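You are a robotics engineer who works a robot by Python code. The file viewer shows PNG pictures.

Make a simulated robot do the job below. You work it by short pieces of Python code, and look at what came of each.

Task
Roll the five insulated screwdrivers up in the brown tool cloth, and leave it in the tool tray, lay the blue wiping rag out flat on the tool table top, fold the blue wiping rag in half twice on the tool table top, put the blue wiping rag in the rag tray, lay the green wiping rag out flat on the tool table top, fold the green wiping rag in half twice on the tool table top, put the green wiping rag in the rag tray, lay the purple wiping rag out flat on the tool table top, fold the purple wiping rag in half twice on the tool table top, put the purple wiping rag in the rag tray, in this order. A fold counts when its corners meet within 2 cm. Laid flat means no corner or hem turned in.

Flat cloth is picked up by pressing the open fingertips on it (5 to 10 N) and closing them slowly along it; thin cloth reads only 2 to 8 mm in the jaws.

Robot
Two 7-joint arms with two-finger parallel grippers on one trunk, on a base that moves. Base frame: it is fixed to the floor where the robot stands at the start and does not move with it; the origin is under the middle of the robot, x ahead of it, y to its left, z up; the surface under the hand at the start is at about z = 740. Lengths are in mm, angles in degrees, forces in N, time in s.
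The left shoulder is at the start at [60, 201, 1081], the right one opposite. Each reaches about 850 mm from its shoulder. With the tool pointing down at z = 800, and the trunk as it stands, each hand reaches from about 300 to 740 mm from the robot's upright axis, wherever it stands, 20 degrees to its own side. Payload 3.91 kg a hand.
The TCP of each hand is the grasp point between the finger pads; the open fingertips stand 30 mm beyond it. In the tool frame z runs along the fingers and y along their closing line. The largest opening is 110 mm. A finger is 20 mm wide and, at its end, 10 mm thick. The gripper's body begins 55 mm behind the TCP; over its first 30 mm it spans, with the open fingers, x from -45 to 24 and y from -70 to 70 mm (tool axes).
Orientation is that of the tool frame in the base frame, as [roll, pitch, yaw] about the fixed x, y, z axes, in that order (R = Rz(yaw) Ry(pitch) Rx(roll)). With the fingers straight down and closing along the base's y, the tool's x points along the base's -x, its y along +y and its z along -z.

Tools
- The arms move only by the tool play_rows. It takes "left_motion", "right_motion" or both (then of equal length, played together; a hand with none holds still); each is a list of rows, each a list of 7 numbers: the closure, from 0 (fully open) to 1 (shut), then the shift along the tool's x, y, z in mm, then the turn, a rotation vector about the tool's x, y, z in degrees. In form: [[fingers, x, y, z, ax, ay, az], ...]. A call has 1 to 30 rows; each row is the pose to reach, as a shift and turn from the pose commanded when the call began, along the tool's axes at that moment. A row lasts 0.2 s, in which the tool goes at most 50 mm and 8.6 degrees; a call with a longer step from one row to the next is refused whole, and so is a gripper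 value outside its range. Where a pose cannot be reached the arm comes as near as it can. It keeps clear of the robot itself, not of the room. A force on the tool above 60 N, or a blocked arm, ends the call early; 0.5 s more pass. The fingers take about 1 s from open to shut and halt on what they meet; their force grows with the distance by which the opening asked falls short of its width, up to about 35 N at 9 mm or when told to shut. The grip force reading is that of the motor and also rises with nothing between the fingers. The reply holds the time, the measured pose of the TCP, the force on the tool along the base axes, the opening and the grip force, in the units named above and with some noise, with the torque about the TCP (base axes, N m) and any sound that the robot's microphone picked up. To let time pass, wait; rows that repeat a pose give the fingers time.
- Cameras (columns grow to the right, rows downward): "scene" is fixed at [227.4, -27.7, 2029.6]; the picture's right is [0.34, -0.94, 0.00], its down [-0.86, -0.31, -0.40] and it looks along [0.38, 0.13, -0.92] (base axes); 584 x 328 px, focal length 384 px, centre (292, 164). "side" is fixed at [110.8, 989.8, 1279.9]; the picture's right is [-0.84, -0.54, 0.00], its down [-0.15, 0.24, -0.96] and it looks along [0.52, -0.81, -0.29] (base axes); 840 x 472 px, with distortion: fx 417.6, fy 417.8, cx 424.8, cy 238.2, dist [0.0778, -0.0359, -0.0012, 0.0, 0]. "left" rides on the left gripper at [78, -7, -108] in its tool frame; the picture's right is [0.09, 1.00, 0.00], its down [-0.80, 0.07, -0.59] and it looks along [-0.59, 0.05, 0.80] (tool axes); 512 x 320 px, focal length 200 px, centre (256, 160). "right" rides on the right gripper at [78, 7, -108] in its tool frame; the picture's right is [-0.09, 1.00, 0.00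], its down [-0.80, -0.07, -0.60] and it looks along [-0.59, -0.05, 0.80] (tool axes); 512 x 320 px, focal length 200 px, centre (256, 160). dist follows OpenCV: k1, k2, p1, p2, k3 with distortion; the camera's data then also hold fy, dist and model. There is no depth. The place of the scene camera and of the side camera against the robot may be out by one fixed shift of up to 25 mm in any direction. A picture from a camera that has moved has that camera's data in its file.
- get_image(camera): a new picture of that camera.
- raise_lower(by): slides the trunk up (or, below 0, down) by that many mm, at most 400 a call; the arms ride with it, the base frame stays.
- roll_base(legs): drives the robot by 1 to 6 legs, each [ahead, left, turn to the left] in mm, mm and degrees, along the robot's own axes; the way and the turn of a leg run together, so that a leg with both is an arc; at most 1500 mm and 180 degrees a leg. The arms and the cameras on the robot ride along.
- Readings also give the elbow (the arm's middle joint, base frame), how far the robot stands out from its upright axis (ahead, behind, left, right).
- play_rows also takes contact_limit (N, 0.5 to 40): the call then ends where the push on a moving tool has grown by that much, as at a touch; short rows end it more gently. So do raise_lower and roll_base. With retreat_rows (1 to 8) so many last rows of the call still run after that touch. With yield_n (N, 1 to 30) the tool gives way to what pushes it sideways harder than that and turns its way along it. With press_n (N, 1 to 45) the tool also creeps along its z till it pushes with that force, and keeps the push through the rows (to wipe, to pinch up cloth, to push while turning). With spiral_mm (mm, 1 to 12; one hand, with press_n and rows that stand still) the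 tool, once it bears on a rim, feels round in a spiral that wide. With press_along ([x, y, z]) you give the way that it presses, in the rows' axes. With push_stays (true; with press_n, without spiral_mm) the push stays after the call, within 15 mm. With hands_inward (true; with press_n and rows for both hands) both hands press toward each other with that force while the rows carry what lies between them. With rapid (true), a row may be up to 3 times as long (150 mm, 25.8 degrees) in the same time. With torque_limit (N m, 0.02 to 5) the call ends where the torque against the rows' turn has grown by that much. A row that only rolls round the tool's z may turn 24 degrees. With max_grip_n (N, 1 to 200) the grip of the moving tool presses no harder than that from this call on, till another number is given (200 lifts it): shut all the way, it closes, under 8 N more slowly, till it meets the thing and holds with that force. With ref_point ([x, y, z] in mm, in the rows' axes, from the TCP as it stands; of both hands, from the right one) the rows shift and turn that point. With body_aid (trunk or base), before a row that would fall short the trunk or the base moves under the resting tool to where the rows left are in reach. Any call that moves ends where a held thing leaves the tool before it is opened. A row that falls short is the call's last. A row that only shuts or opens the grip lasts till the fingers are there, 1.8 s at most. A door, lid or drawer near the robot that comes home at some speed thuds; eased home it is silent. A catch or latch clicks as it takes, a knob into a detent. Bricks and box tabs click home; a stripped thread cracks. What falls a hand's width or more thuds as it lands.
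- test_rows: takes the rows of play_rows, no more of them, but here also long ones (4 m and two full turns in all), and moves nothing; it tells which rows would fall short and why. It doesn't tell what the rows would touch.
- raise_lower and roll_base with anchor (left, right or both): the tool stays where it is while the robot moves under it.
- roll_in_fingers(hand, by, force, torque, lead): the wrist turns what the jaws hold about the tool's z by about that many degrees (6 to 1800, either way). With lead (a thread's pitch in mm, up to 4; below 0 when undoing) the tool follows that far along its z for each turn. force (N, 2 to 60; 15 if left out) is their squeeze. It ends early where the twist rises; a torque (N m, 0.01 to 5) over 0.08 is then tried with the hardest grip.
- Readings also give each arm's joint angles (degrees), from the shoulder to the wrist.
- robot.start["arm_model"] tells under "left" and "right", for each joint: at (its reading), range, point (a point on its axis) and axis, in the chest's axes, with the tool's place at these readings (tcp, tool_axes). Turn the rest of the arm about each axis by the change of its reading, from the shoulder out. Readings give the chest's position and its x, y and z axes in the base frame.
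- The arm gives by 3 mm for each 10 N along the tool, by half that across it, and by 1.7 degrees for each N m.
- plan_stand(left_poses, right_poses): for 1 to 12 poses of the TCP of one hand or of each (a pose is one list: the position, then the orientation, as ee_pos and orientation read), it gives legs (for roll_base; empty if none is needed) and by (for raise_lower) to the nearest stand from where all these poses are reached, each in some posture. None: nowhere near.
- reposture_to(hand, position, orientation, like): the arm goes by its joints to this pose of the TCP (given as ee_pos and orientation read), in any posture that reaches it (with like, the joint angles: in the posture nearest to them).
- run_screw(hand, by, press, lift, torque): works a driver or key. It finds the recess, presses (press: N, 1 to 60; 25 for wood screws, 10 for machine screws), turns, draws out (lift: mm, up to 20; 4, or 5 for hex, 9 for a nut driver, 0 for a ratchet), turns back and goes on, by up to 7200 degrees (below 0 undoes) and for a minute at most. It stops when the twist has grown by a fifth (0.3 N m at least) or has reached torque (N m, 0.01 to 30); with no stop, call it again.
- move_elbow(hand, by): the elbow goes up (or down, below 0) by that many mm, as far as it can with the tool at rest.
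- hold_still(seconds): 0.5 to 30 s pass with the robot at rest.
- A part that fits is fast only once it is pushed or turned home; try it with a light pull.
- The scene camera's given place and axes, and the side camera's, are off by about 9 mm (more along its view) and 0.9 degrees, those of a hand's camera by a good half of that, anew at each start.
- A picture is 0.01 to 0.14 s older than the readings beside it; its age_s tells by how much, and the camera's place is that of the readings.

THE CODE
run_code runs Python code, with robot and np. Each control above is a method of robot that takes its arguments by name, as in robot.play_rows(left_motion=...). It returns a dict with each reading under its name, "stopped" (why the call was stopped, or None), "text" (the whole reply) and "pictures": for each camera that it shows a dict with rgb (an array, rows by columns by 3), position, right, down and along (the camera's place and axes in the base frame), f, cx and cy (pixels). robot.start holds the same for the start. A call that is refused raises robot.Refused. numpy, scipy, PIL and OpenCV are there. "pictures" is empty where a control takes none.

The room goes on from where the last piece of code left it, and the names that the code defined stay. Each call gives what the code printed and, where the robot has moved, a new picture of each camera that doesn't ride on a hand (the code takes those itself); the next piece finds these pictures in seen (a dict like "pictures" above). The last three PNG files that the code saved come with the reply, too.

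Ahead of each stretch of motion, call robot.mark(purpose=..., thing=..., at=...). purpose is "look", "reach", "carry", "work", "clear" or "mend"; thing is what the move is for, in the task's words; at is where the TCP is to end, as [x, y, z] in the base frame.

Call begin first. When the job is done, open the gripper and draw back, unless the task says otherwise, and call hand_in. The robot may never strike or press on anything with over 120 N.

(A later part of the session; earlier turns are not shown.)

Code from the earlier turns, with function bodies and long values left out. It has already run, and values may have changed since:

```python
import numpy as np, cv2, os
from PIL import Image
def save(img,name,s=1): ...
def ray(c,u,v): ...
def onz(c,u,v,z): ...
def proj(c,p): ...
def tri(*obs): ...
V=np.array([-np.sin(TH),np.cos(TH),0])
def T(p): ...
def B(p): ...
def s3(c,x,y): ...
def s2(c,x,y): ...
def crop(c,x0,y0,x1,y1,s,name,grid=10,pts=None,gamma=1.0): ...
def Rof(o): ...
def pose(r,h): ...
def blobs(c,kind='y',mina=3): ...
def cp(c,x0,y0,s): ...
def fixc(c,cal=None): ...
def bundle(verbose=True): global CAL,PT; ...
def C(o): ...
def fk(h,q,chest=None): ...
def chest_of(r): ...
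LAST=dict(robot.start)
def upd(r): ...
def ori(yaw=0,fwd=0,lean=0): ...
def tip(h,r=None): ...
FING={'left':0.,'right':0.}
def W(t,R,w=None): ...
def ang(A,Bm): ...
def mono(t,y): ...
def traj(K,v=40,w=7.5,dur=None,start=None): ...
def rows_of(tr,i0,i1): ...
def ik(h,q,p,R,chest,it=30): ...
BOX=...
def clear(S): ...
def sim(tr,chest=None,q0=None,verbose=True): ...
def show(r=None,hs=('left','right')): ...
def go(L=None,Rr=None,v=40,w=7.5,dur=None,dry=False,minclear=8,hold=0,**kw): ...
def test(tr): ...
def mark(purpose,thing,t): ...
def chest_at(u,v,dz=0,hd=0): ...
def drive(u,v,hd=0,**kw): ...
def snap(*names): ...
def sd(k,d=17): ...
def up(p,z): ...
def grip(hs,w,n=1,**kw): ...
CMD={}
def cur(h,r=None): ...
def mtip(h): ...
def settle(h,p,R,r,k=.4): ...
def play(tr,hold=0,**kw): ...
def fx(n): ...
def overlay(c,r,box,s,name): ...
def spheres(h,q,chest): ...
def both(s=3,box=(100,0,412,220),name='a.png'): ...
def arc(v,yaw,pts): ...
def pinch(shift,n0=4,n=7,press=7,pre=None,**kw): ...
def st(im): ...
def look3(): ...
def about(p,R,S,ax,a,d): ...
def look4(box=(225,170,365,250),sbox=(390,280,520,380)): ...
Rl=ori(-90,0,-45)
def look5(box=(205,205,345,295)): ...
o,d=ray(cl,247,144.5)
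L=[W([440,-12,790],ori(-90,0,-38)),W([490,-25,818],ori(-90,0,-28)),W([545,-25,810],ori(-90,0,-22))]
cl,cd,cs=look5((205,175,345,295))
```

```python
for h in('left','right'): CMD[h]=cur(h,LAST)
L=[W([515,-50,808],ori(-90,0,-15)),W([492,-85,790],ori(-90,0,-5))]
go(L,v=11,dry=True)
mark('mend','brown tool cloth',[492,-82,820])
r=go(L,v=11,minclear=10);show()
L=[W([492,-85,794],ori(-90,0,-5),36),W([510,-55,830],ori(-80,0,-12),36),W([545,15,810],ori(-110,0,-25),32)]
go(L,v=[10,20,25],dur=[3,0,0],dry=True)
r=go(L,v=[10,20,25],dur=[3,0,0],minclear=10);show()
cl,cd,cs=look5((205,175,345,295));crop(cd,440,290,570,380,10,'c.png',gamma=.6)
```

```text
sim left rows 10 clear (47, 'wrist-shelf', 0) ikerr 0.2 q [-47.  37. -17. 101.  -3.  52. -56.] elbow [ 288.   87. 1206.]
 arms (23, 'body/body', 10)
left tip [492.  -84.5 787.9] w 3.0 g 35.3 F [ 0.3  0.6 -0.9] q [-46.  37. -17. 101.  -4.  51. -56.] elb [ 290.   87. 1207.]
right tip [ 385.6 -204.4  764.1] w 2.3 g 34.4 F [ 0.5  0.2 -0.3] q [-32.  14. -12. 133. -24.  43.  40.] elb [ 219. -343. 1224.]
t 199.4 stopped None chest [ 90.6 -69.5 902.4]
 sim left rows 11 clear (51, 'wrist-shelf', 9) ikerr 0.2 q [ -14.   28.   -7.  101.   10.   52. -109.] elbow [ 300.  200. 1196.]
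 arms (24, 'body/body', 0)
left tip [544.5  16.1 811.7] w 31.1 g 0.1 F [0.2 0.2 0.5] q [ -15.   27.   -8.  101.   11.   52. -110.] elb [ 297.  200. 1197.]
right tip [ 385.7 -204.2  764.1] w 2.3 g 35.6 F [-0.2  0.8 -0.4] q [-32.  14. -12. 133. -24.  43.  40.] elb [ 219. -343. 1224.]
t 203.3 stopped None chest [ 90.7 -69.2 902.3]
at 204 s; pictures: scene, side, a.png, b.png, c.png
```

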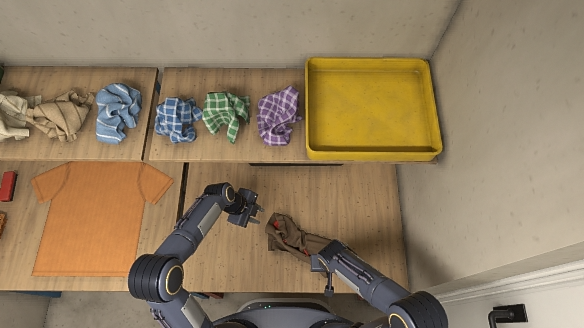

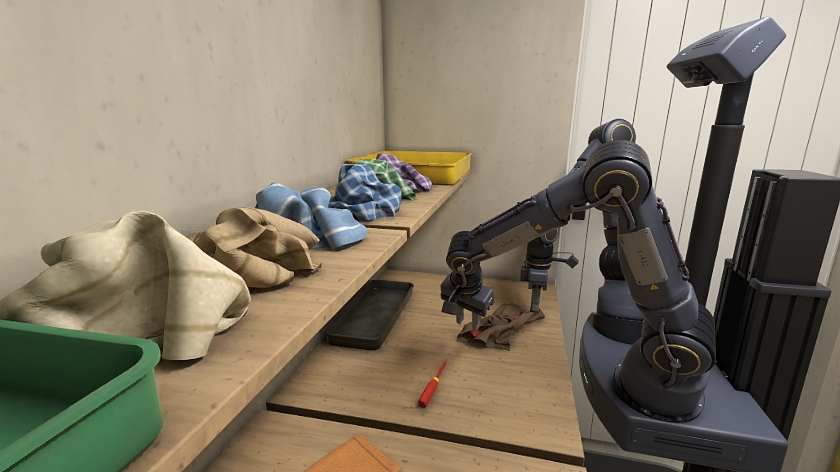

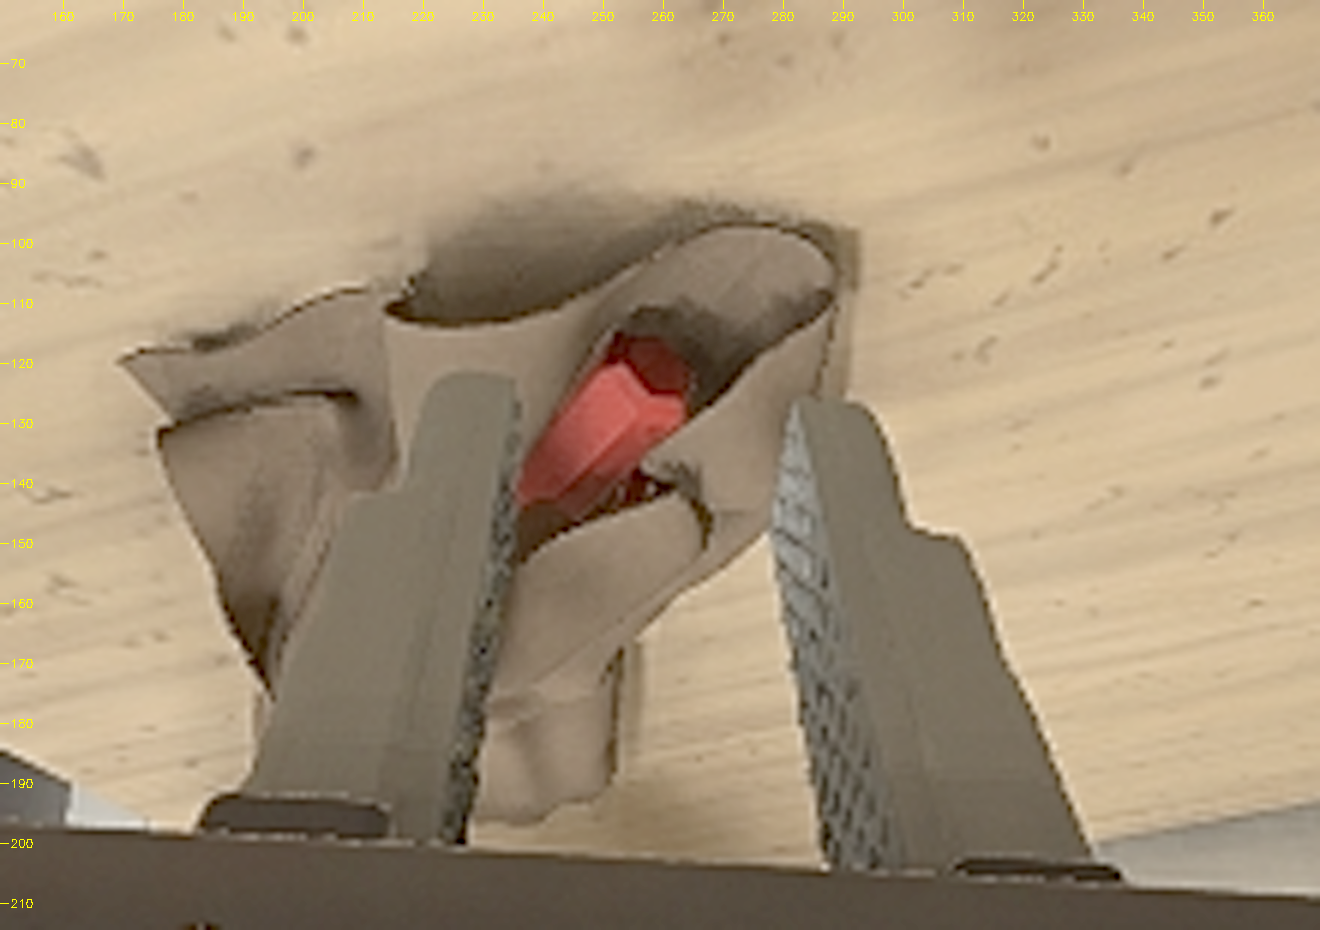

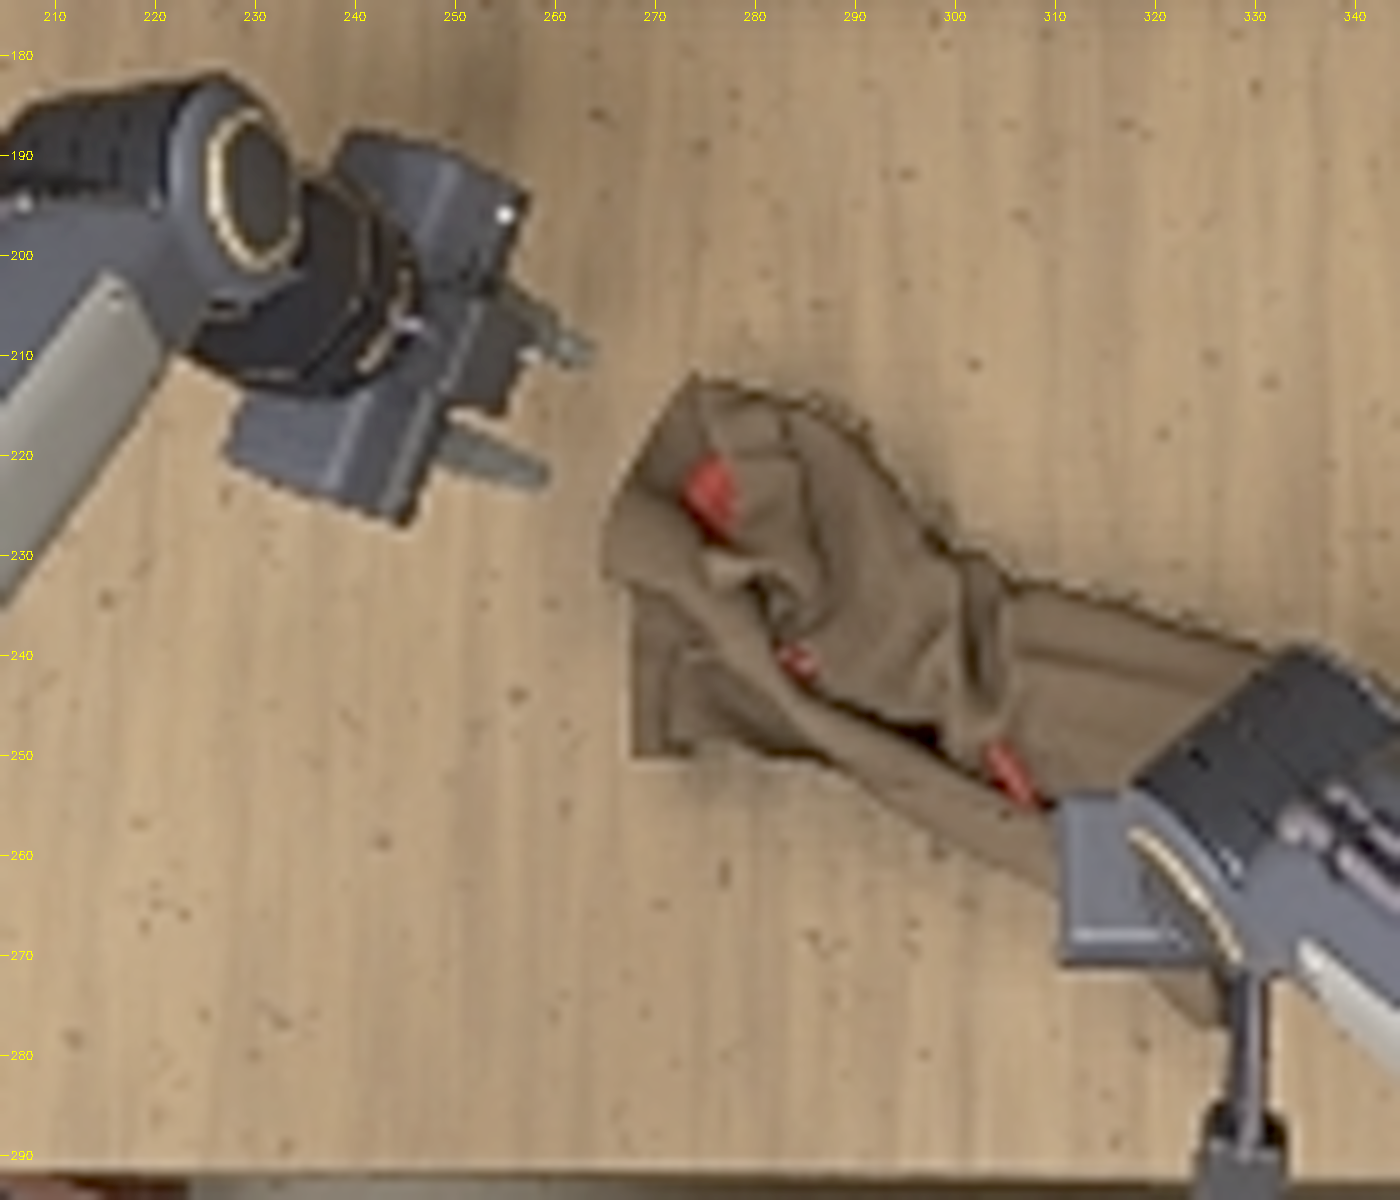

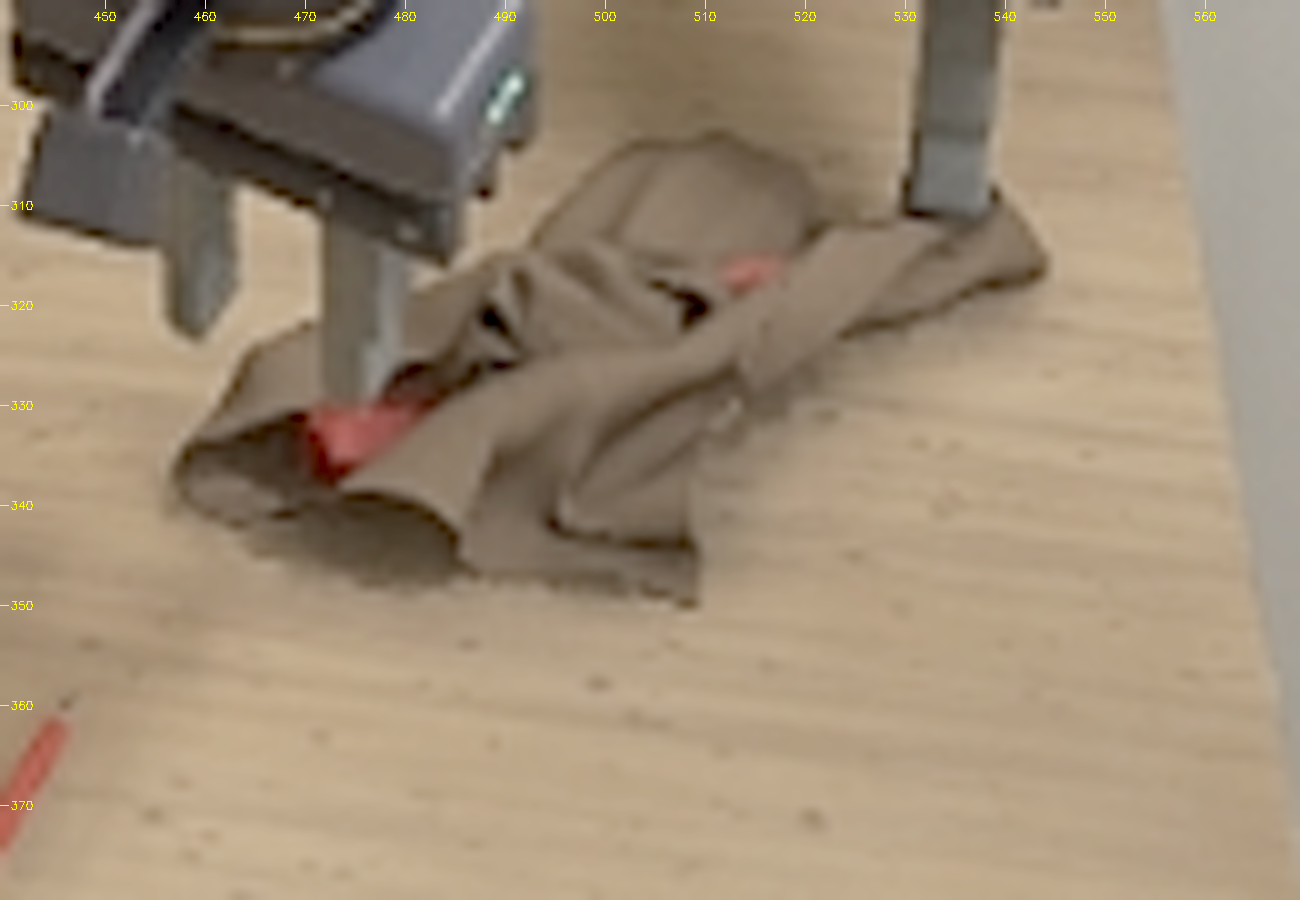

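```python
p,e=tri((cl,258,122.5),(cs,274.7,222.3),(cd,472,334));bt=T(p);print(bt,e)
p,e=tri((cl,237,141),(cd,482,329));print(T(p),e)
print([T(onz(cl,237,141,z)) for z in(752,758,765)])
print(T(onz(cs,284.5,240.8,762)),T(onz(cs,303.8,249.5,765)),T(onz(cs,307.5,254.5,765)))
cr=snap('right');crop(cr,200,60,512,215,5,'a.png',gamma=.7)
```

```text
[537.5 -32.6 757.7] [2.8, 2.0, 1.5]
[513.2 -37.8 772.1] [1.3, 1.3]
[array([506.4, -63.1, 752. ]), array([508.7, -55. , 758. ]), array([511.4, -45.5, 765. ])]
[471.6 -66.7 762. ] [ 442.9 -131.   765. ] [ 426.7 -143.1  765. ]
at 204 s; pictures: a.png
```

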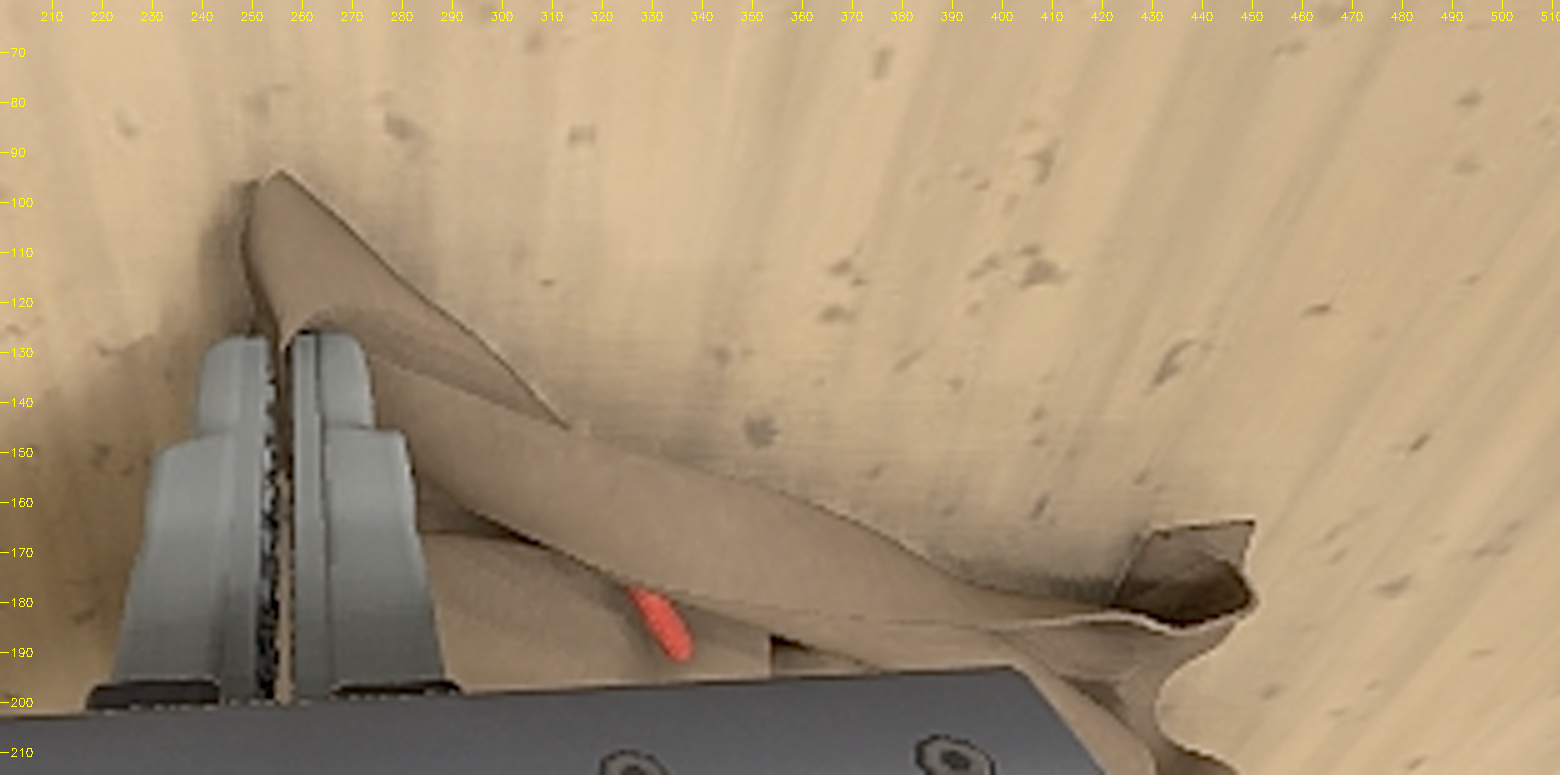

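```python
ax=np.array([.79,.613,0]);nl=np.array([-.613,.79,0])
g=bt-ax*14+nl*11;g[2]=749
Rg=ori(-142.2)
L=[W(g+ax*8+[0,0,42],Rg,36),W(g+[0,0,24],Rg,36)]
go(L,v=[20,10],dry=True)
mark('mend','insulated screwdrivers',up(g,30))
r=go(L,v=[20,10],minclear=10)
c1=snap('left')
r=go([W(g,Rg,36)],v=4,contact_limit=9,minclear=10);show(hs=['left'])
cl,cd,cs=look5((225,175,345,275))
Image.fromarray(np.hstack([crop(c1,190,80,330,210,6,None,gamma=.7),crop(cl,190,80,330,210,6,None,gamma=.7)])).save('a.png')
```

```text
sim left rows 10 clear (45, 'wrist-shelf', 3) ikerr 0.1 q [ -35.   37.  -10.  100.  -15.   53. -106.] elbow [ 317.  116. 1194.]
 arms (101, 'body/body', 10)
left tip [520.4 -32.9 750.1] w 35.5 g 0.1 F [-0.7  0.2  1.2] q [ -33.   40.   -9.  101.  -16.   50. -105.] elb [ 332.  110. 1186.]
t 208.0 stopped None chest [ 90.7 -69.4 902.3]
at 208 s; pictures: scene, side, b.png, a.png
```

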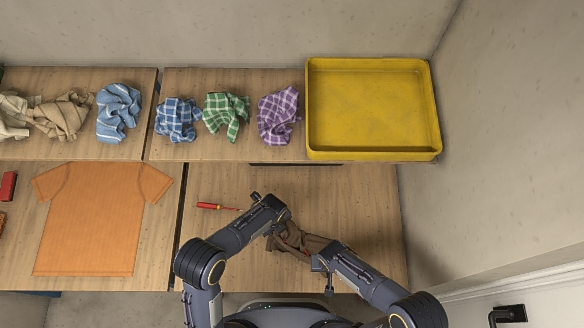

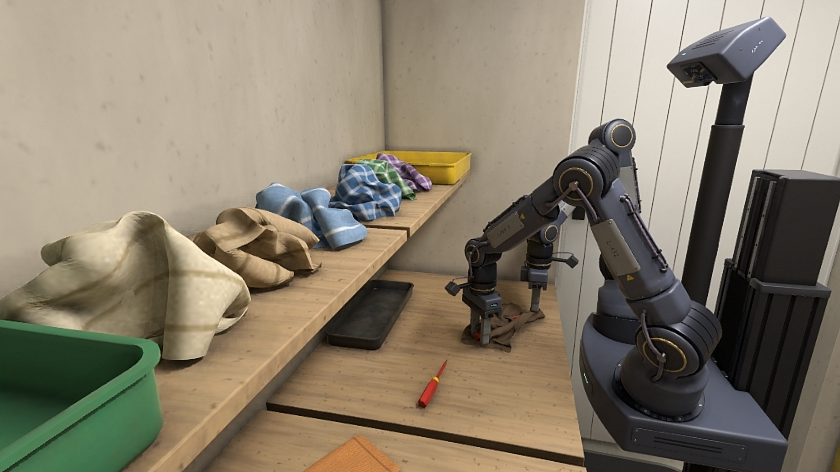

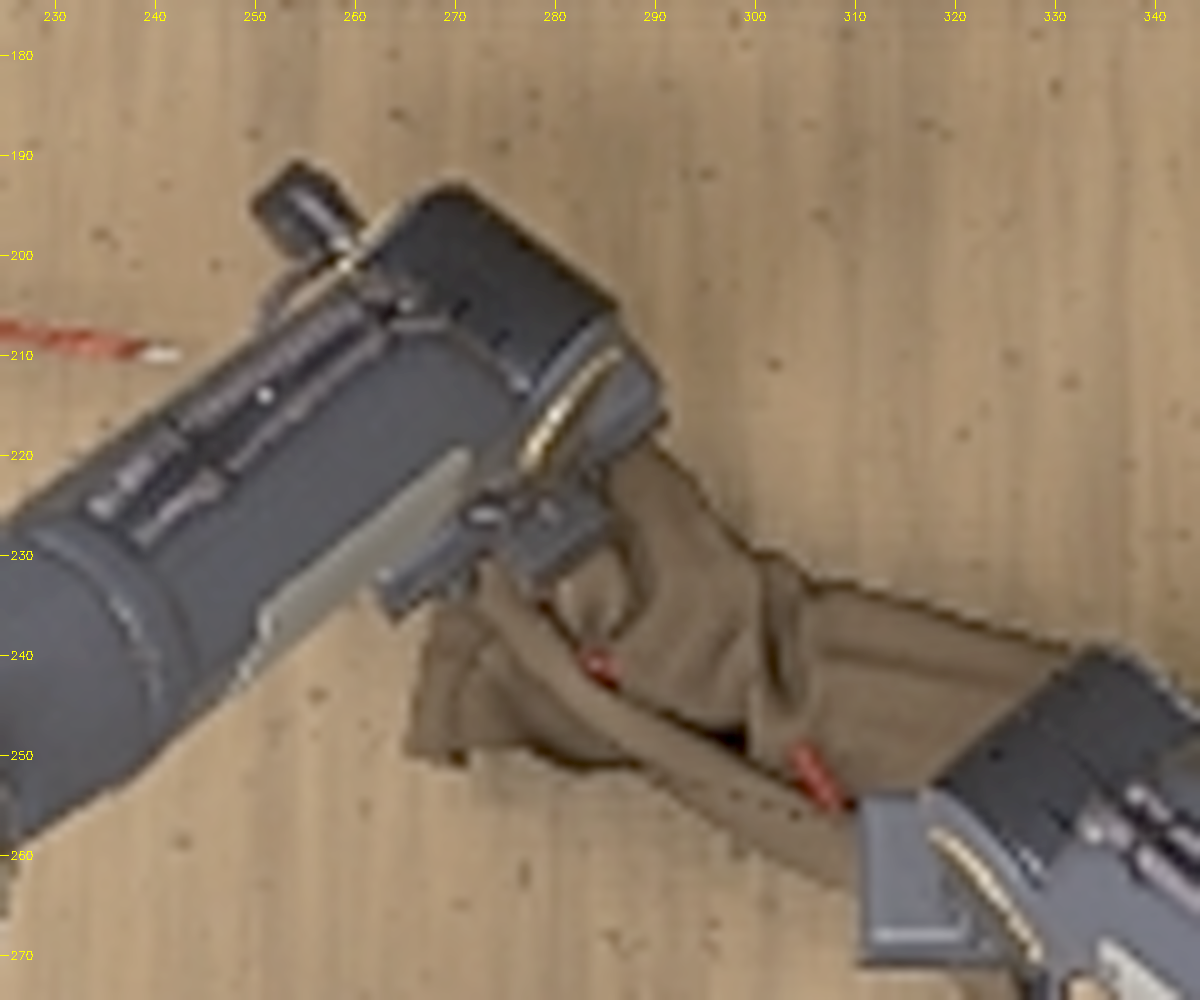

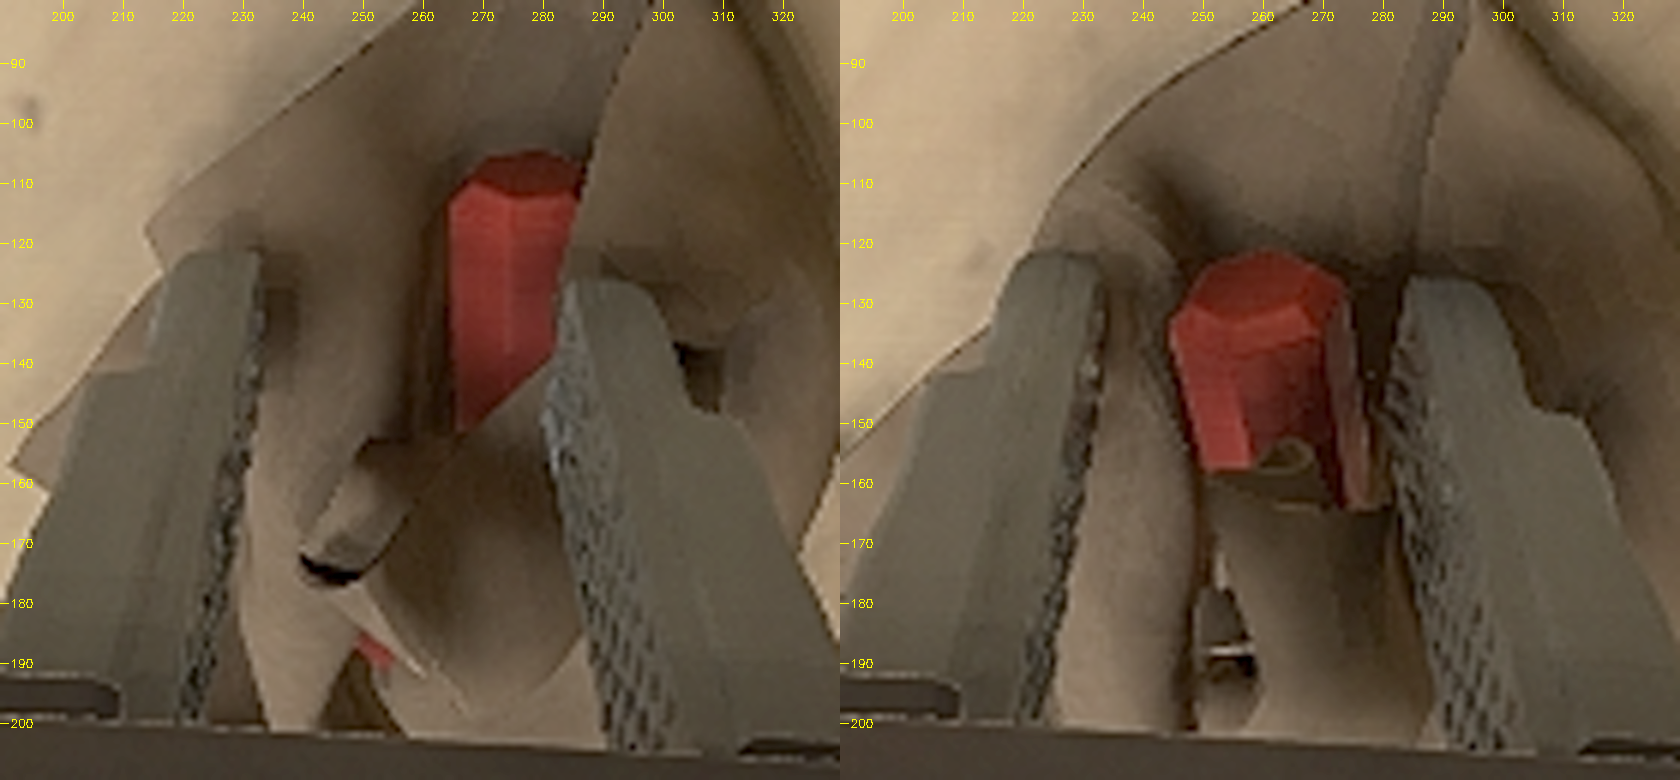

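```python
print(BOX)
print(FING, LAST.keys())
show()
cl,cd,cs=look5((180,40,480,260))
```

```text
{'shelf': ([609, -480, 1100], [910, 1200, 1116]), 'table': ([312, -470, 712], [910, 1200, 740]), 'wallR': ([305, -900, 0], [1000, -476, 2500]), 'wallB': ([905, -900, 0], [1200, 1500, 2500]), 'ytray': ([607, -467, 1116], [903, -123, 1173]), 'btray': ([745, -286, 740], [897, 66, 768]), 'door': ([-900, -900, 0], [305, -585, 2500])}
{'left': 0.6727272727272727, 'right': 1.0} dict_keys(['stopped', 'text', 'time', 'left_ee_pos', 'left_orientation', 'left_wrist_force', 'left_moment', 'left_width', 'left_grasp_force', 'left_joint angles', 'left_elbow', 'right_ee_pos', 'right_orientation', 'right_wrist_force', 'right_moment', 'right_width', 'right_grasp_force', 'right_joint angles', 'right_elbow', 'trunk travel left (down, up)', 'robot x, y, heading', 'stands out', 'chest position', 'chest axes', 'pictures', 'arm_model', "left joints allow a turn about the tool's z of", "right joints allow a turn about the tool's z of", 'left_mean force', 'right_mean force', 'heard'])
left tip [520.4 -32.9 750.1] w 35.5 g 0.1 F [-0.7  0.2  1.2] q [ -33.   40.   -9.  101.  -16.   50. -105.] elb [ 332.  110. 1186.]
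right tip [ 385.6 -204.4  764.1] w 2.3 g 34.9 F [-0.4  0.8  1.3] q [-32.  14. -12. 133. -24.  43.  40.] elb [ 219. -342. 1225.]
t 208.0 stopped None chest [ 90.7 -69.4 902.3]
at 208 s; pictures: a.png
```

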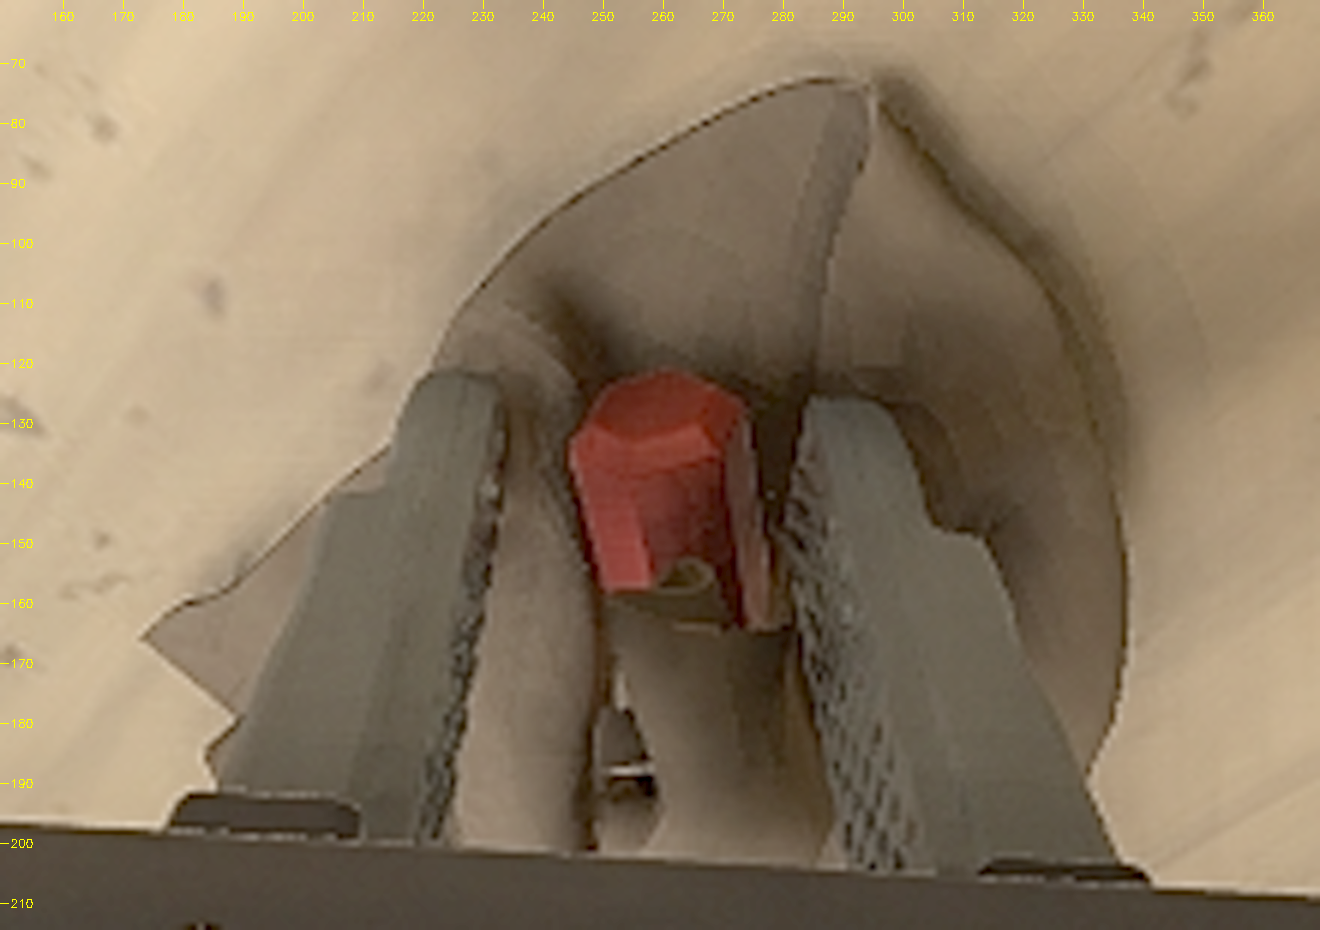

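```python
import dis
cl,cr,cs,cd=snap('left','right','scene','side')
from PIL import Image
def sv(c,name,s=2):
    im=Image.fromarray(c['rgb']); im=im.resize((im.width*s,im.height*s),Image.LANCZOS); im.save(name)
sv(cl,'l.png',2); sv(cr,'r.png',2)
crop(cs,205,170,365,300,8,'s.png')
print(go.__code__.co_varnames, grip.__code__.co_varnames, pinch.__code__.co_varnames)
print(go.__doc__,pinch.__doc__)
```

```text
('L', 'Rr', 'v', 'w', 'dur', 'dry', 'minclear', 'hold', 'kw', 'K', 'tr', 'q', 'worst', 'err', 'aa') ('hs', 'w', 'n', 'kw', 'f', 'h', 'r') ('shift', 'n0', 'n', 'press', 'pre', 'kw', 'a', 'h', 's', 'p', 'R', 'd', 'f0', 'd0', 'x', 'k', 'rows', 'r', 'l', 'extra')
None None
at 208 s; pictures: l.png, r.png, s.png
```

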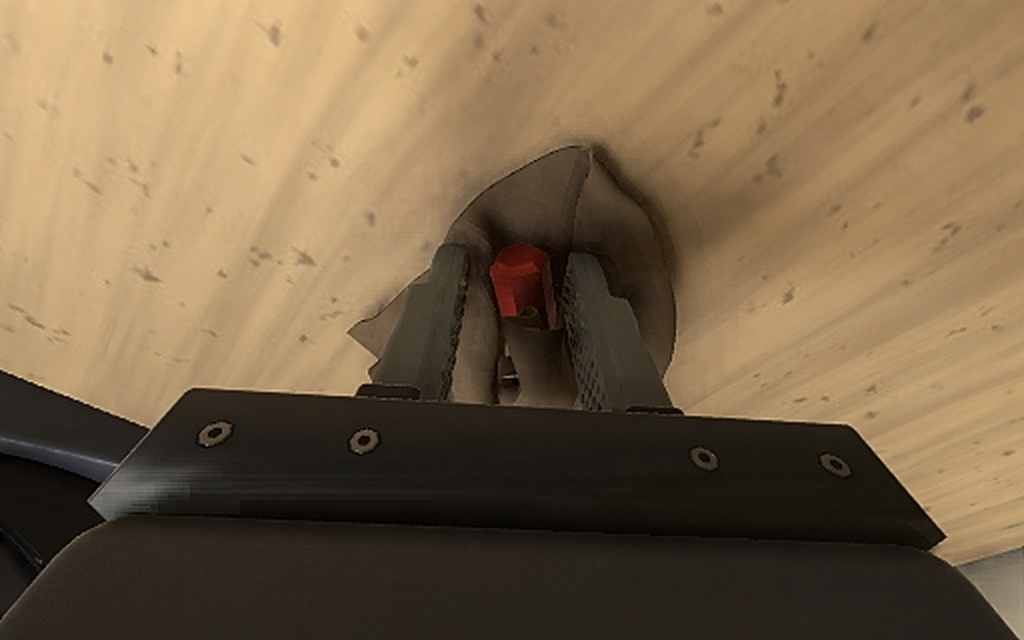

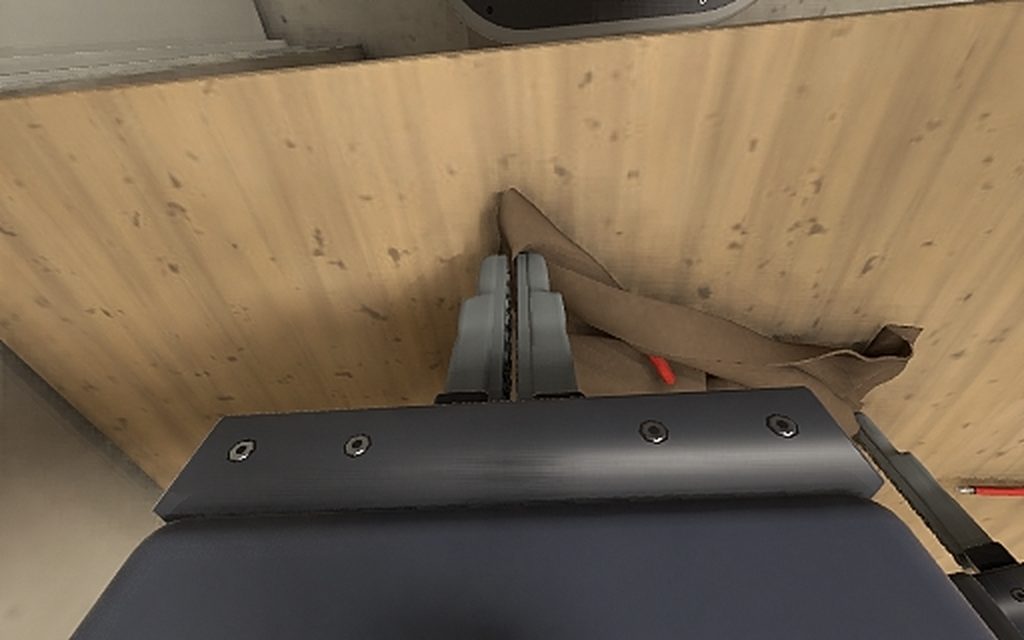

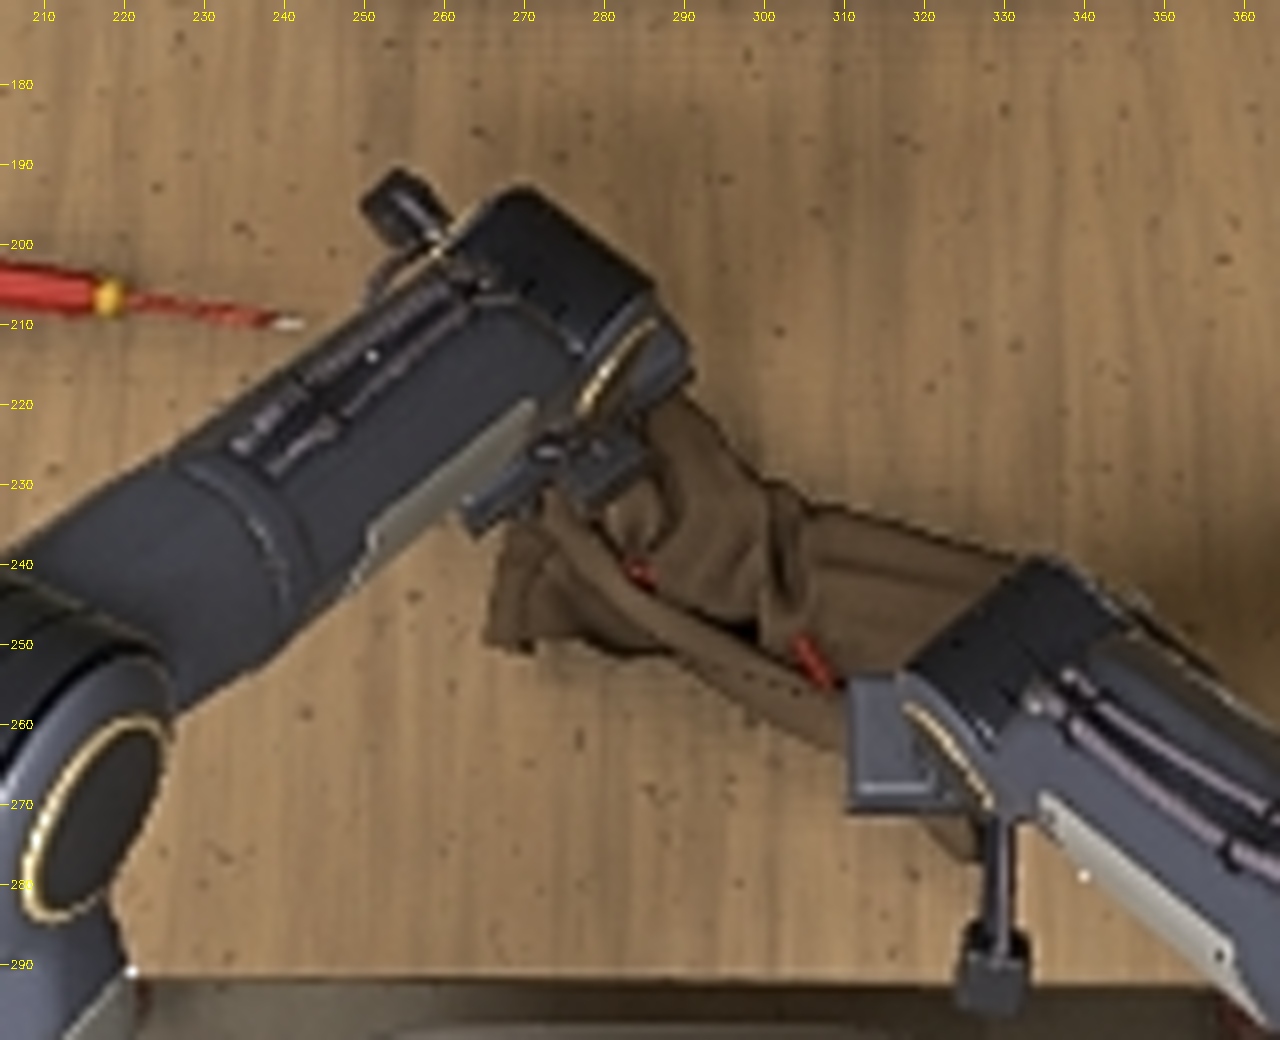

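```python
print(W([520,-33,750],Rg,30))
mark('mend','insulated screwdriver',[520,-33,780])
r=grip(['left'],0,2,max_grip_n=20)
show()
cl,cd,cs=look5()
```

```text
(array([520., -33., 780.]), array([[ 0.8,  0.6,  0. ],
       [ 0.6, -0.8,  0. ],
       [ 0. ,  0. , -1. ]]), 0.7272727272727273)
left tip [519.8 -33.2 749.6] w 23.0 g 20.6 F [ 0.6 -1.2 -0.2] q [ -34.   40.  -10.  101.  -16.   49. -105.] elb [ 329.  108. 1185.]
right tip [ 385.8 -204.3  764.1] w 2.3 g 35.4 F [-0.4  0.6 -0.1] q [-32.  14. -12. 133. -24.  43.  40.] elb [ 219. -342. 1224.]
t 209.9 stopped None chest [ 90.6 -69.4 902. ]
at 210 s; pictures: scene, side, a.png, b.png
```

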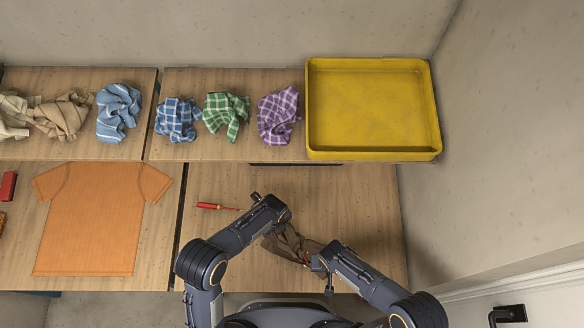

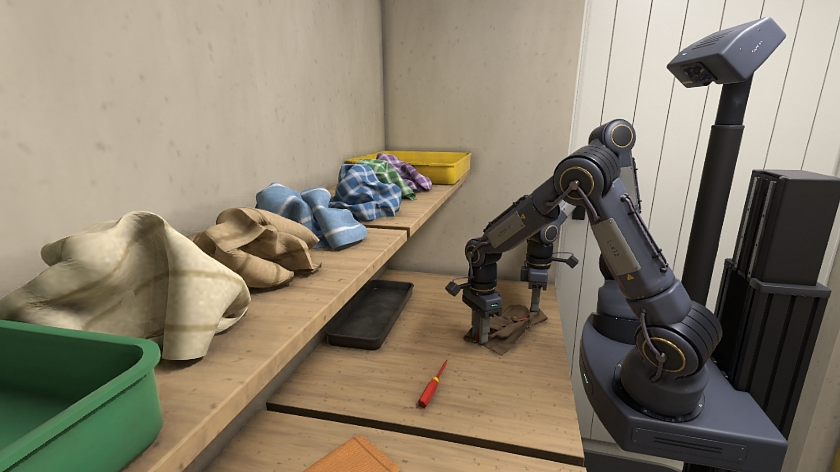

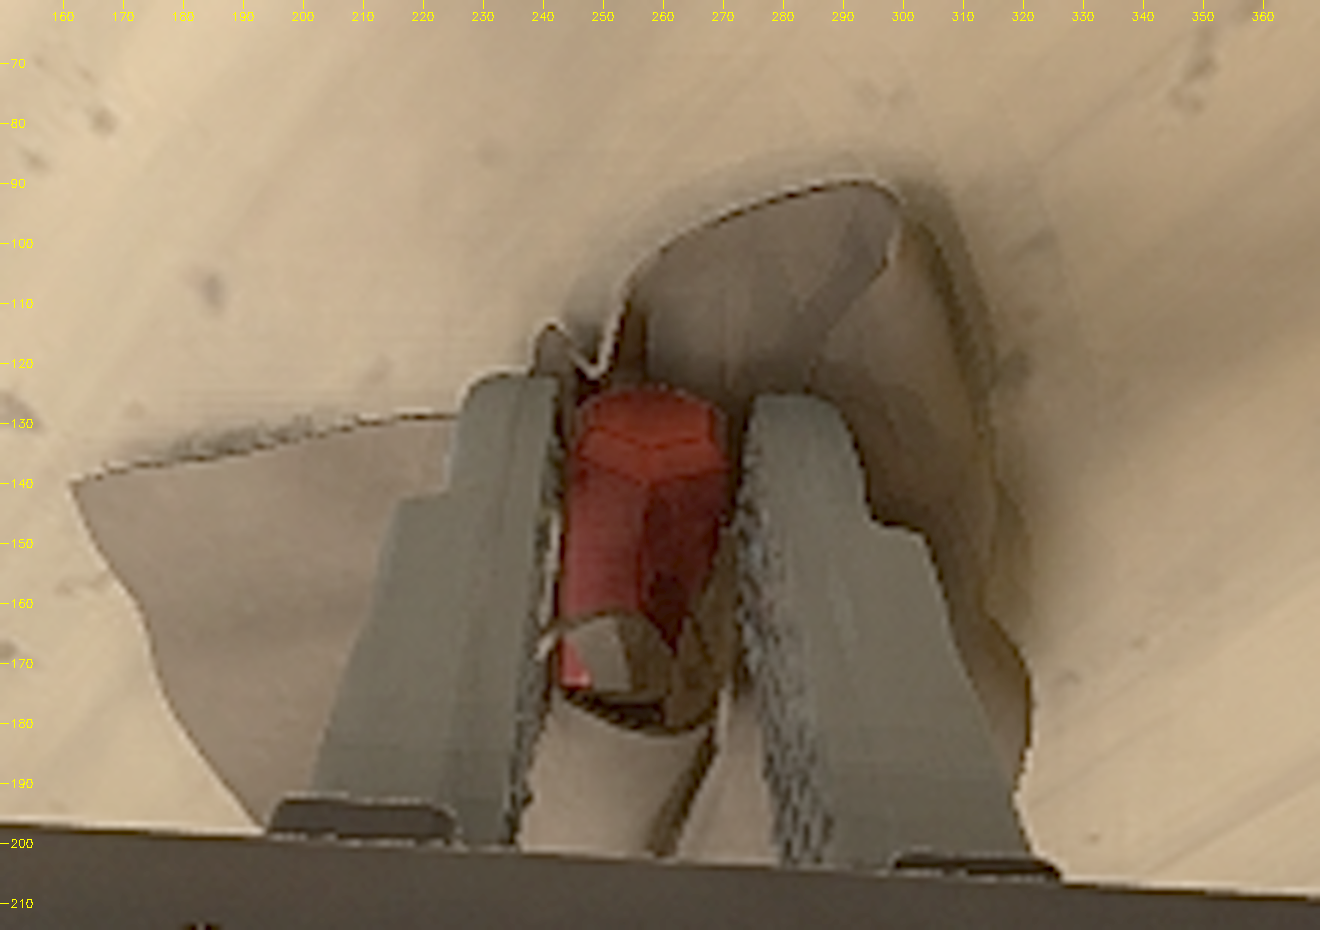

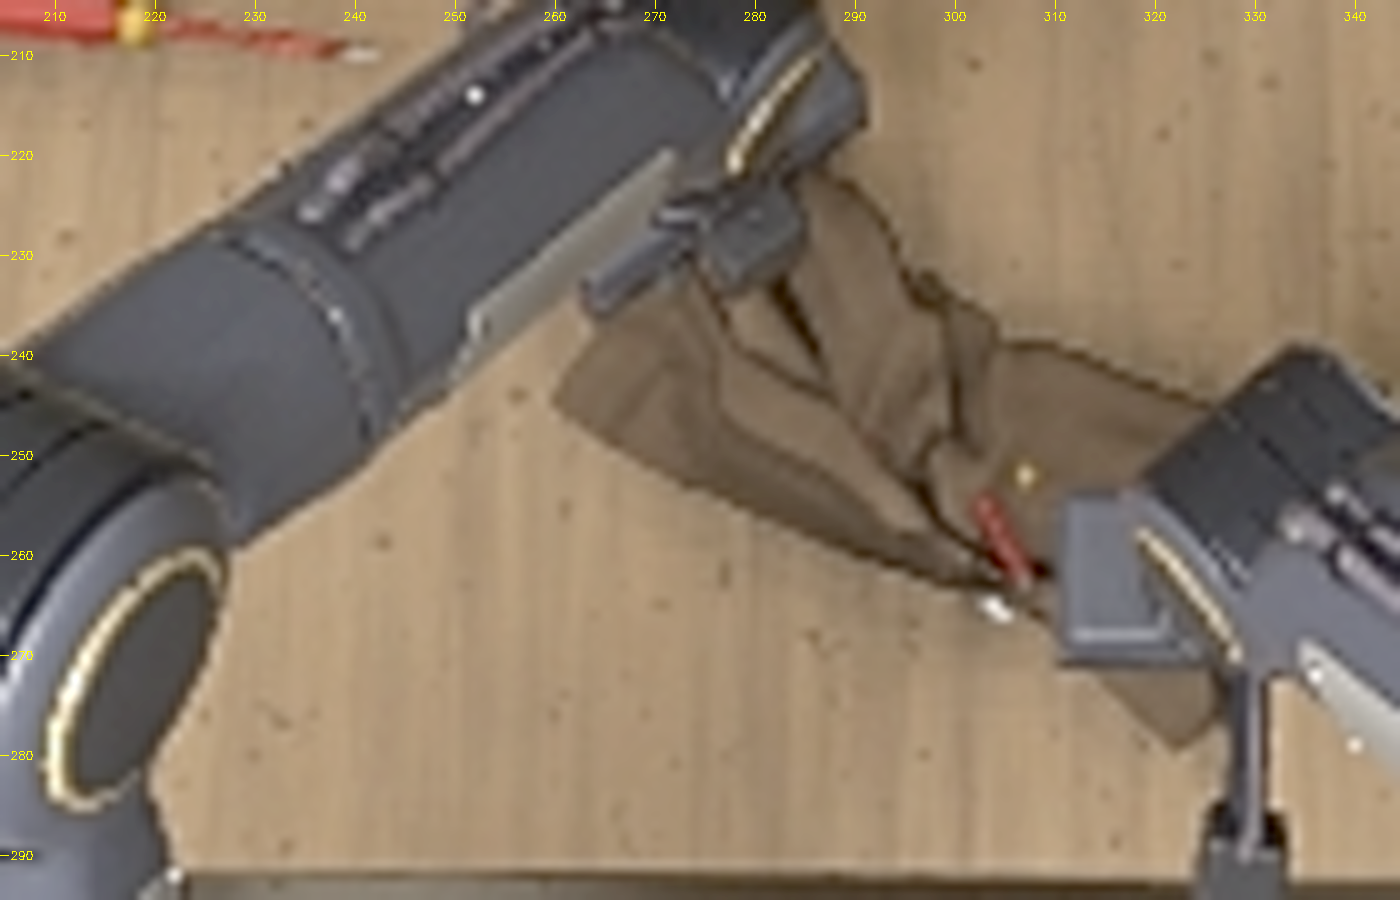

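```python
p0=np.array([520.4,-32.9,750])
mark('mend','insulated screwdriver',up(p0+ax*50,38))
go([W(up(p0+ax*50,8),Rg)],None,v=8,contact_limit=7)
show()
cl,cd,cs=look5()
```

```text
STOPPED stopped in row 5 (left hand): the force on the tool changed by as much as was asked; the commanded pose now lies on the row's line, as far along as the tool got
TEXT ["stopped in row 5 (left hand): the force on the tool changed by as much as was asked; the commanded pose now lies on the row's line, as far along as the tool got"]
left tip [538.3 -20.6 751.9] w 23.0 g 21.4 F [-2.  -2.5 -0.3] q [ -31.   40.  -10.   98.  -15.   51. -108.] elb [ 335.  117. 1182.]
right tip [ 387.6 -200.8  763.4] w 2.3 g 35.1 F [1.1 3.  0.5] q [-32.  14. -12. 133. -23.  43.  40.] elb [ 218. -344. 1226.]
t 212.1 stopped stopped in row 5 (left hand): the force on the tool changed by as much as was asked; the commanded pose now lies on the row's line, as far along as the tool got chest [ 90.7 -69.4 902. ]
at 213 s; pictures: scene, side, a.png, b.png
```

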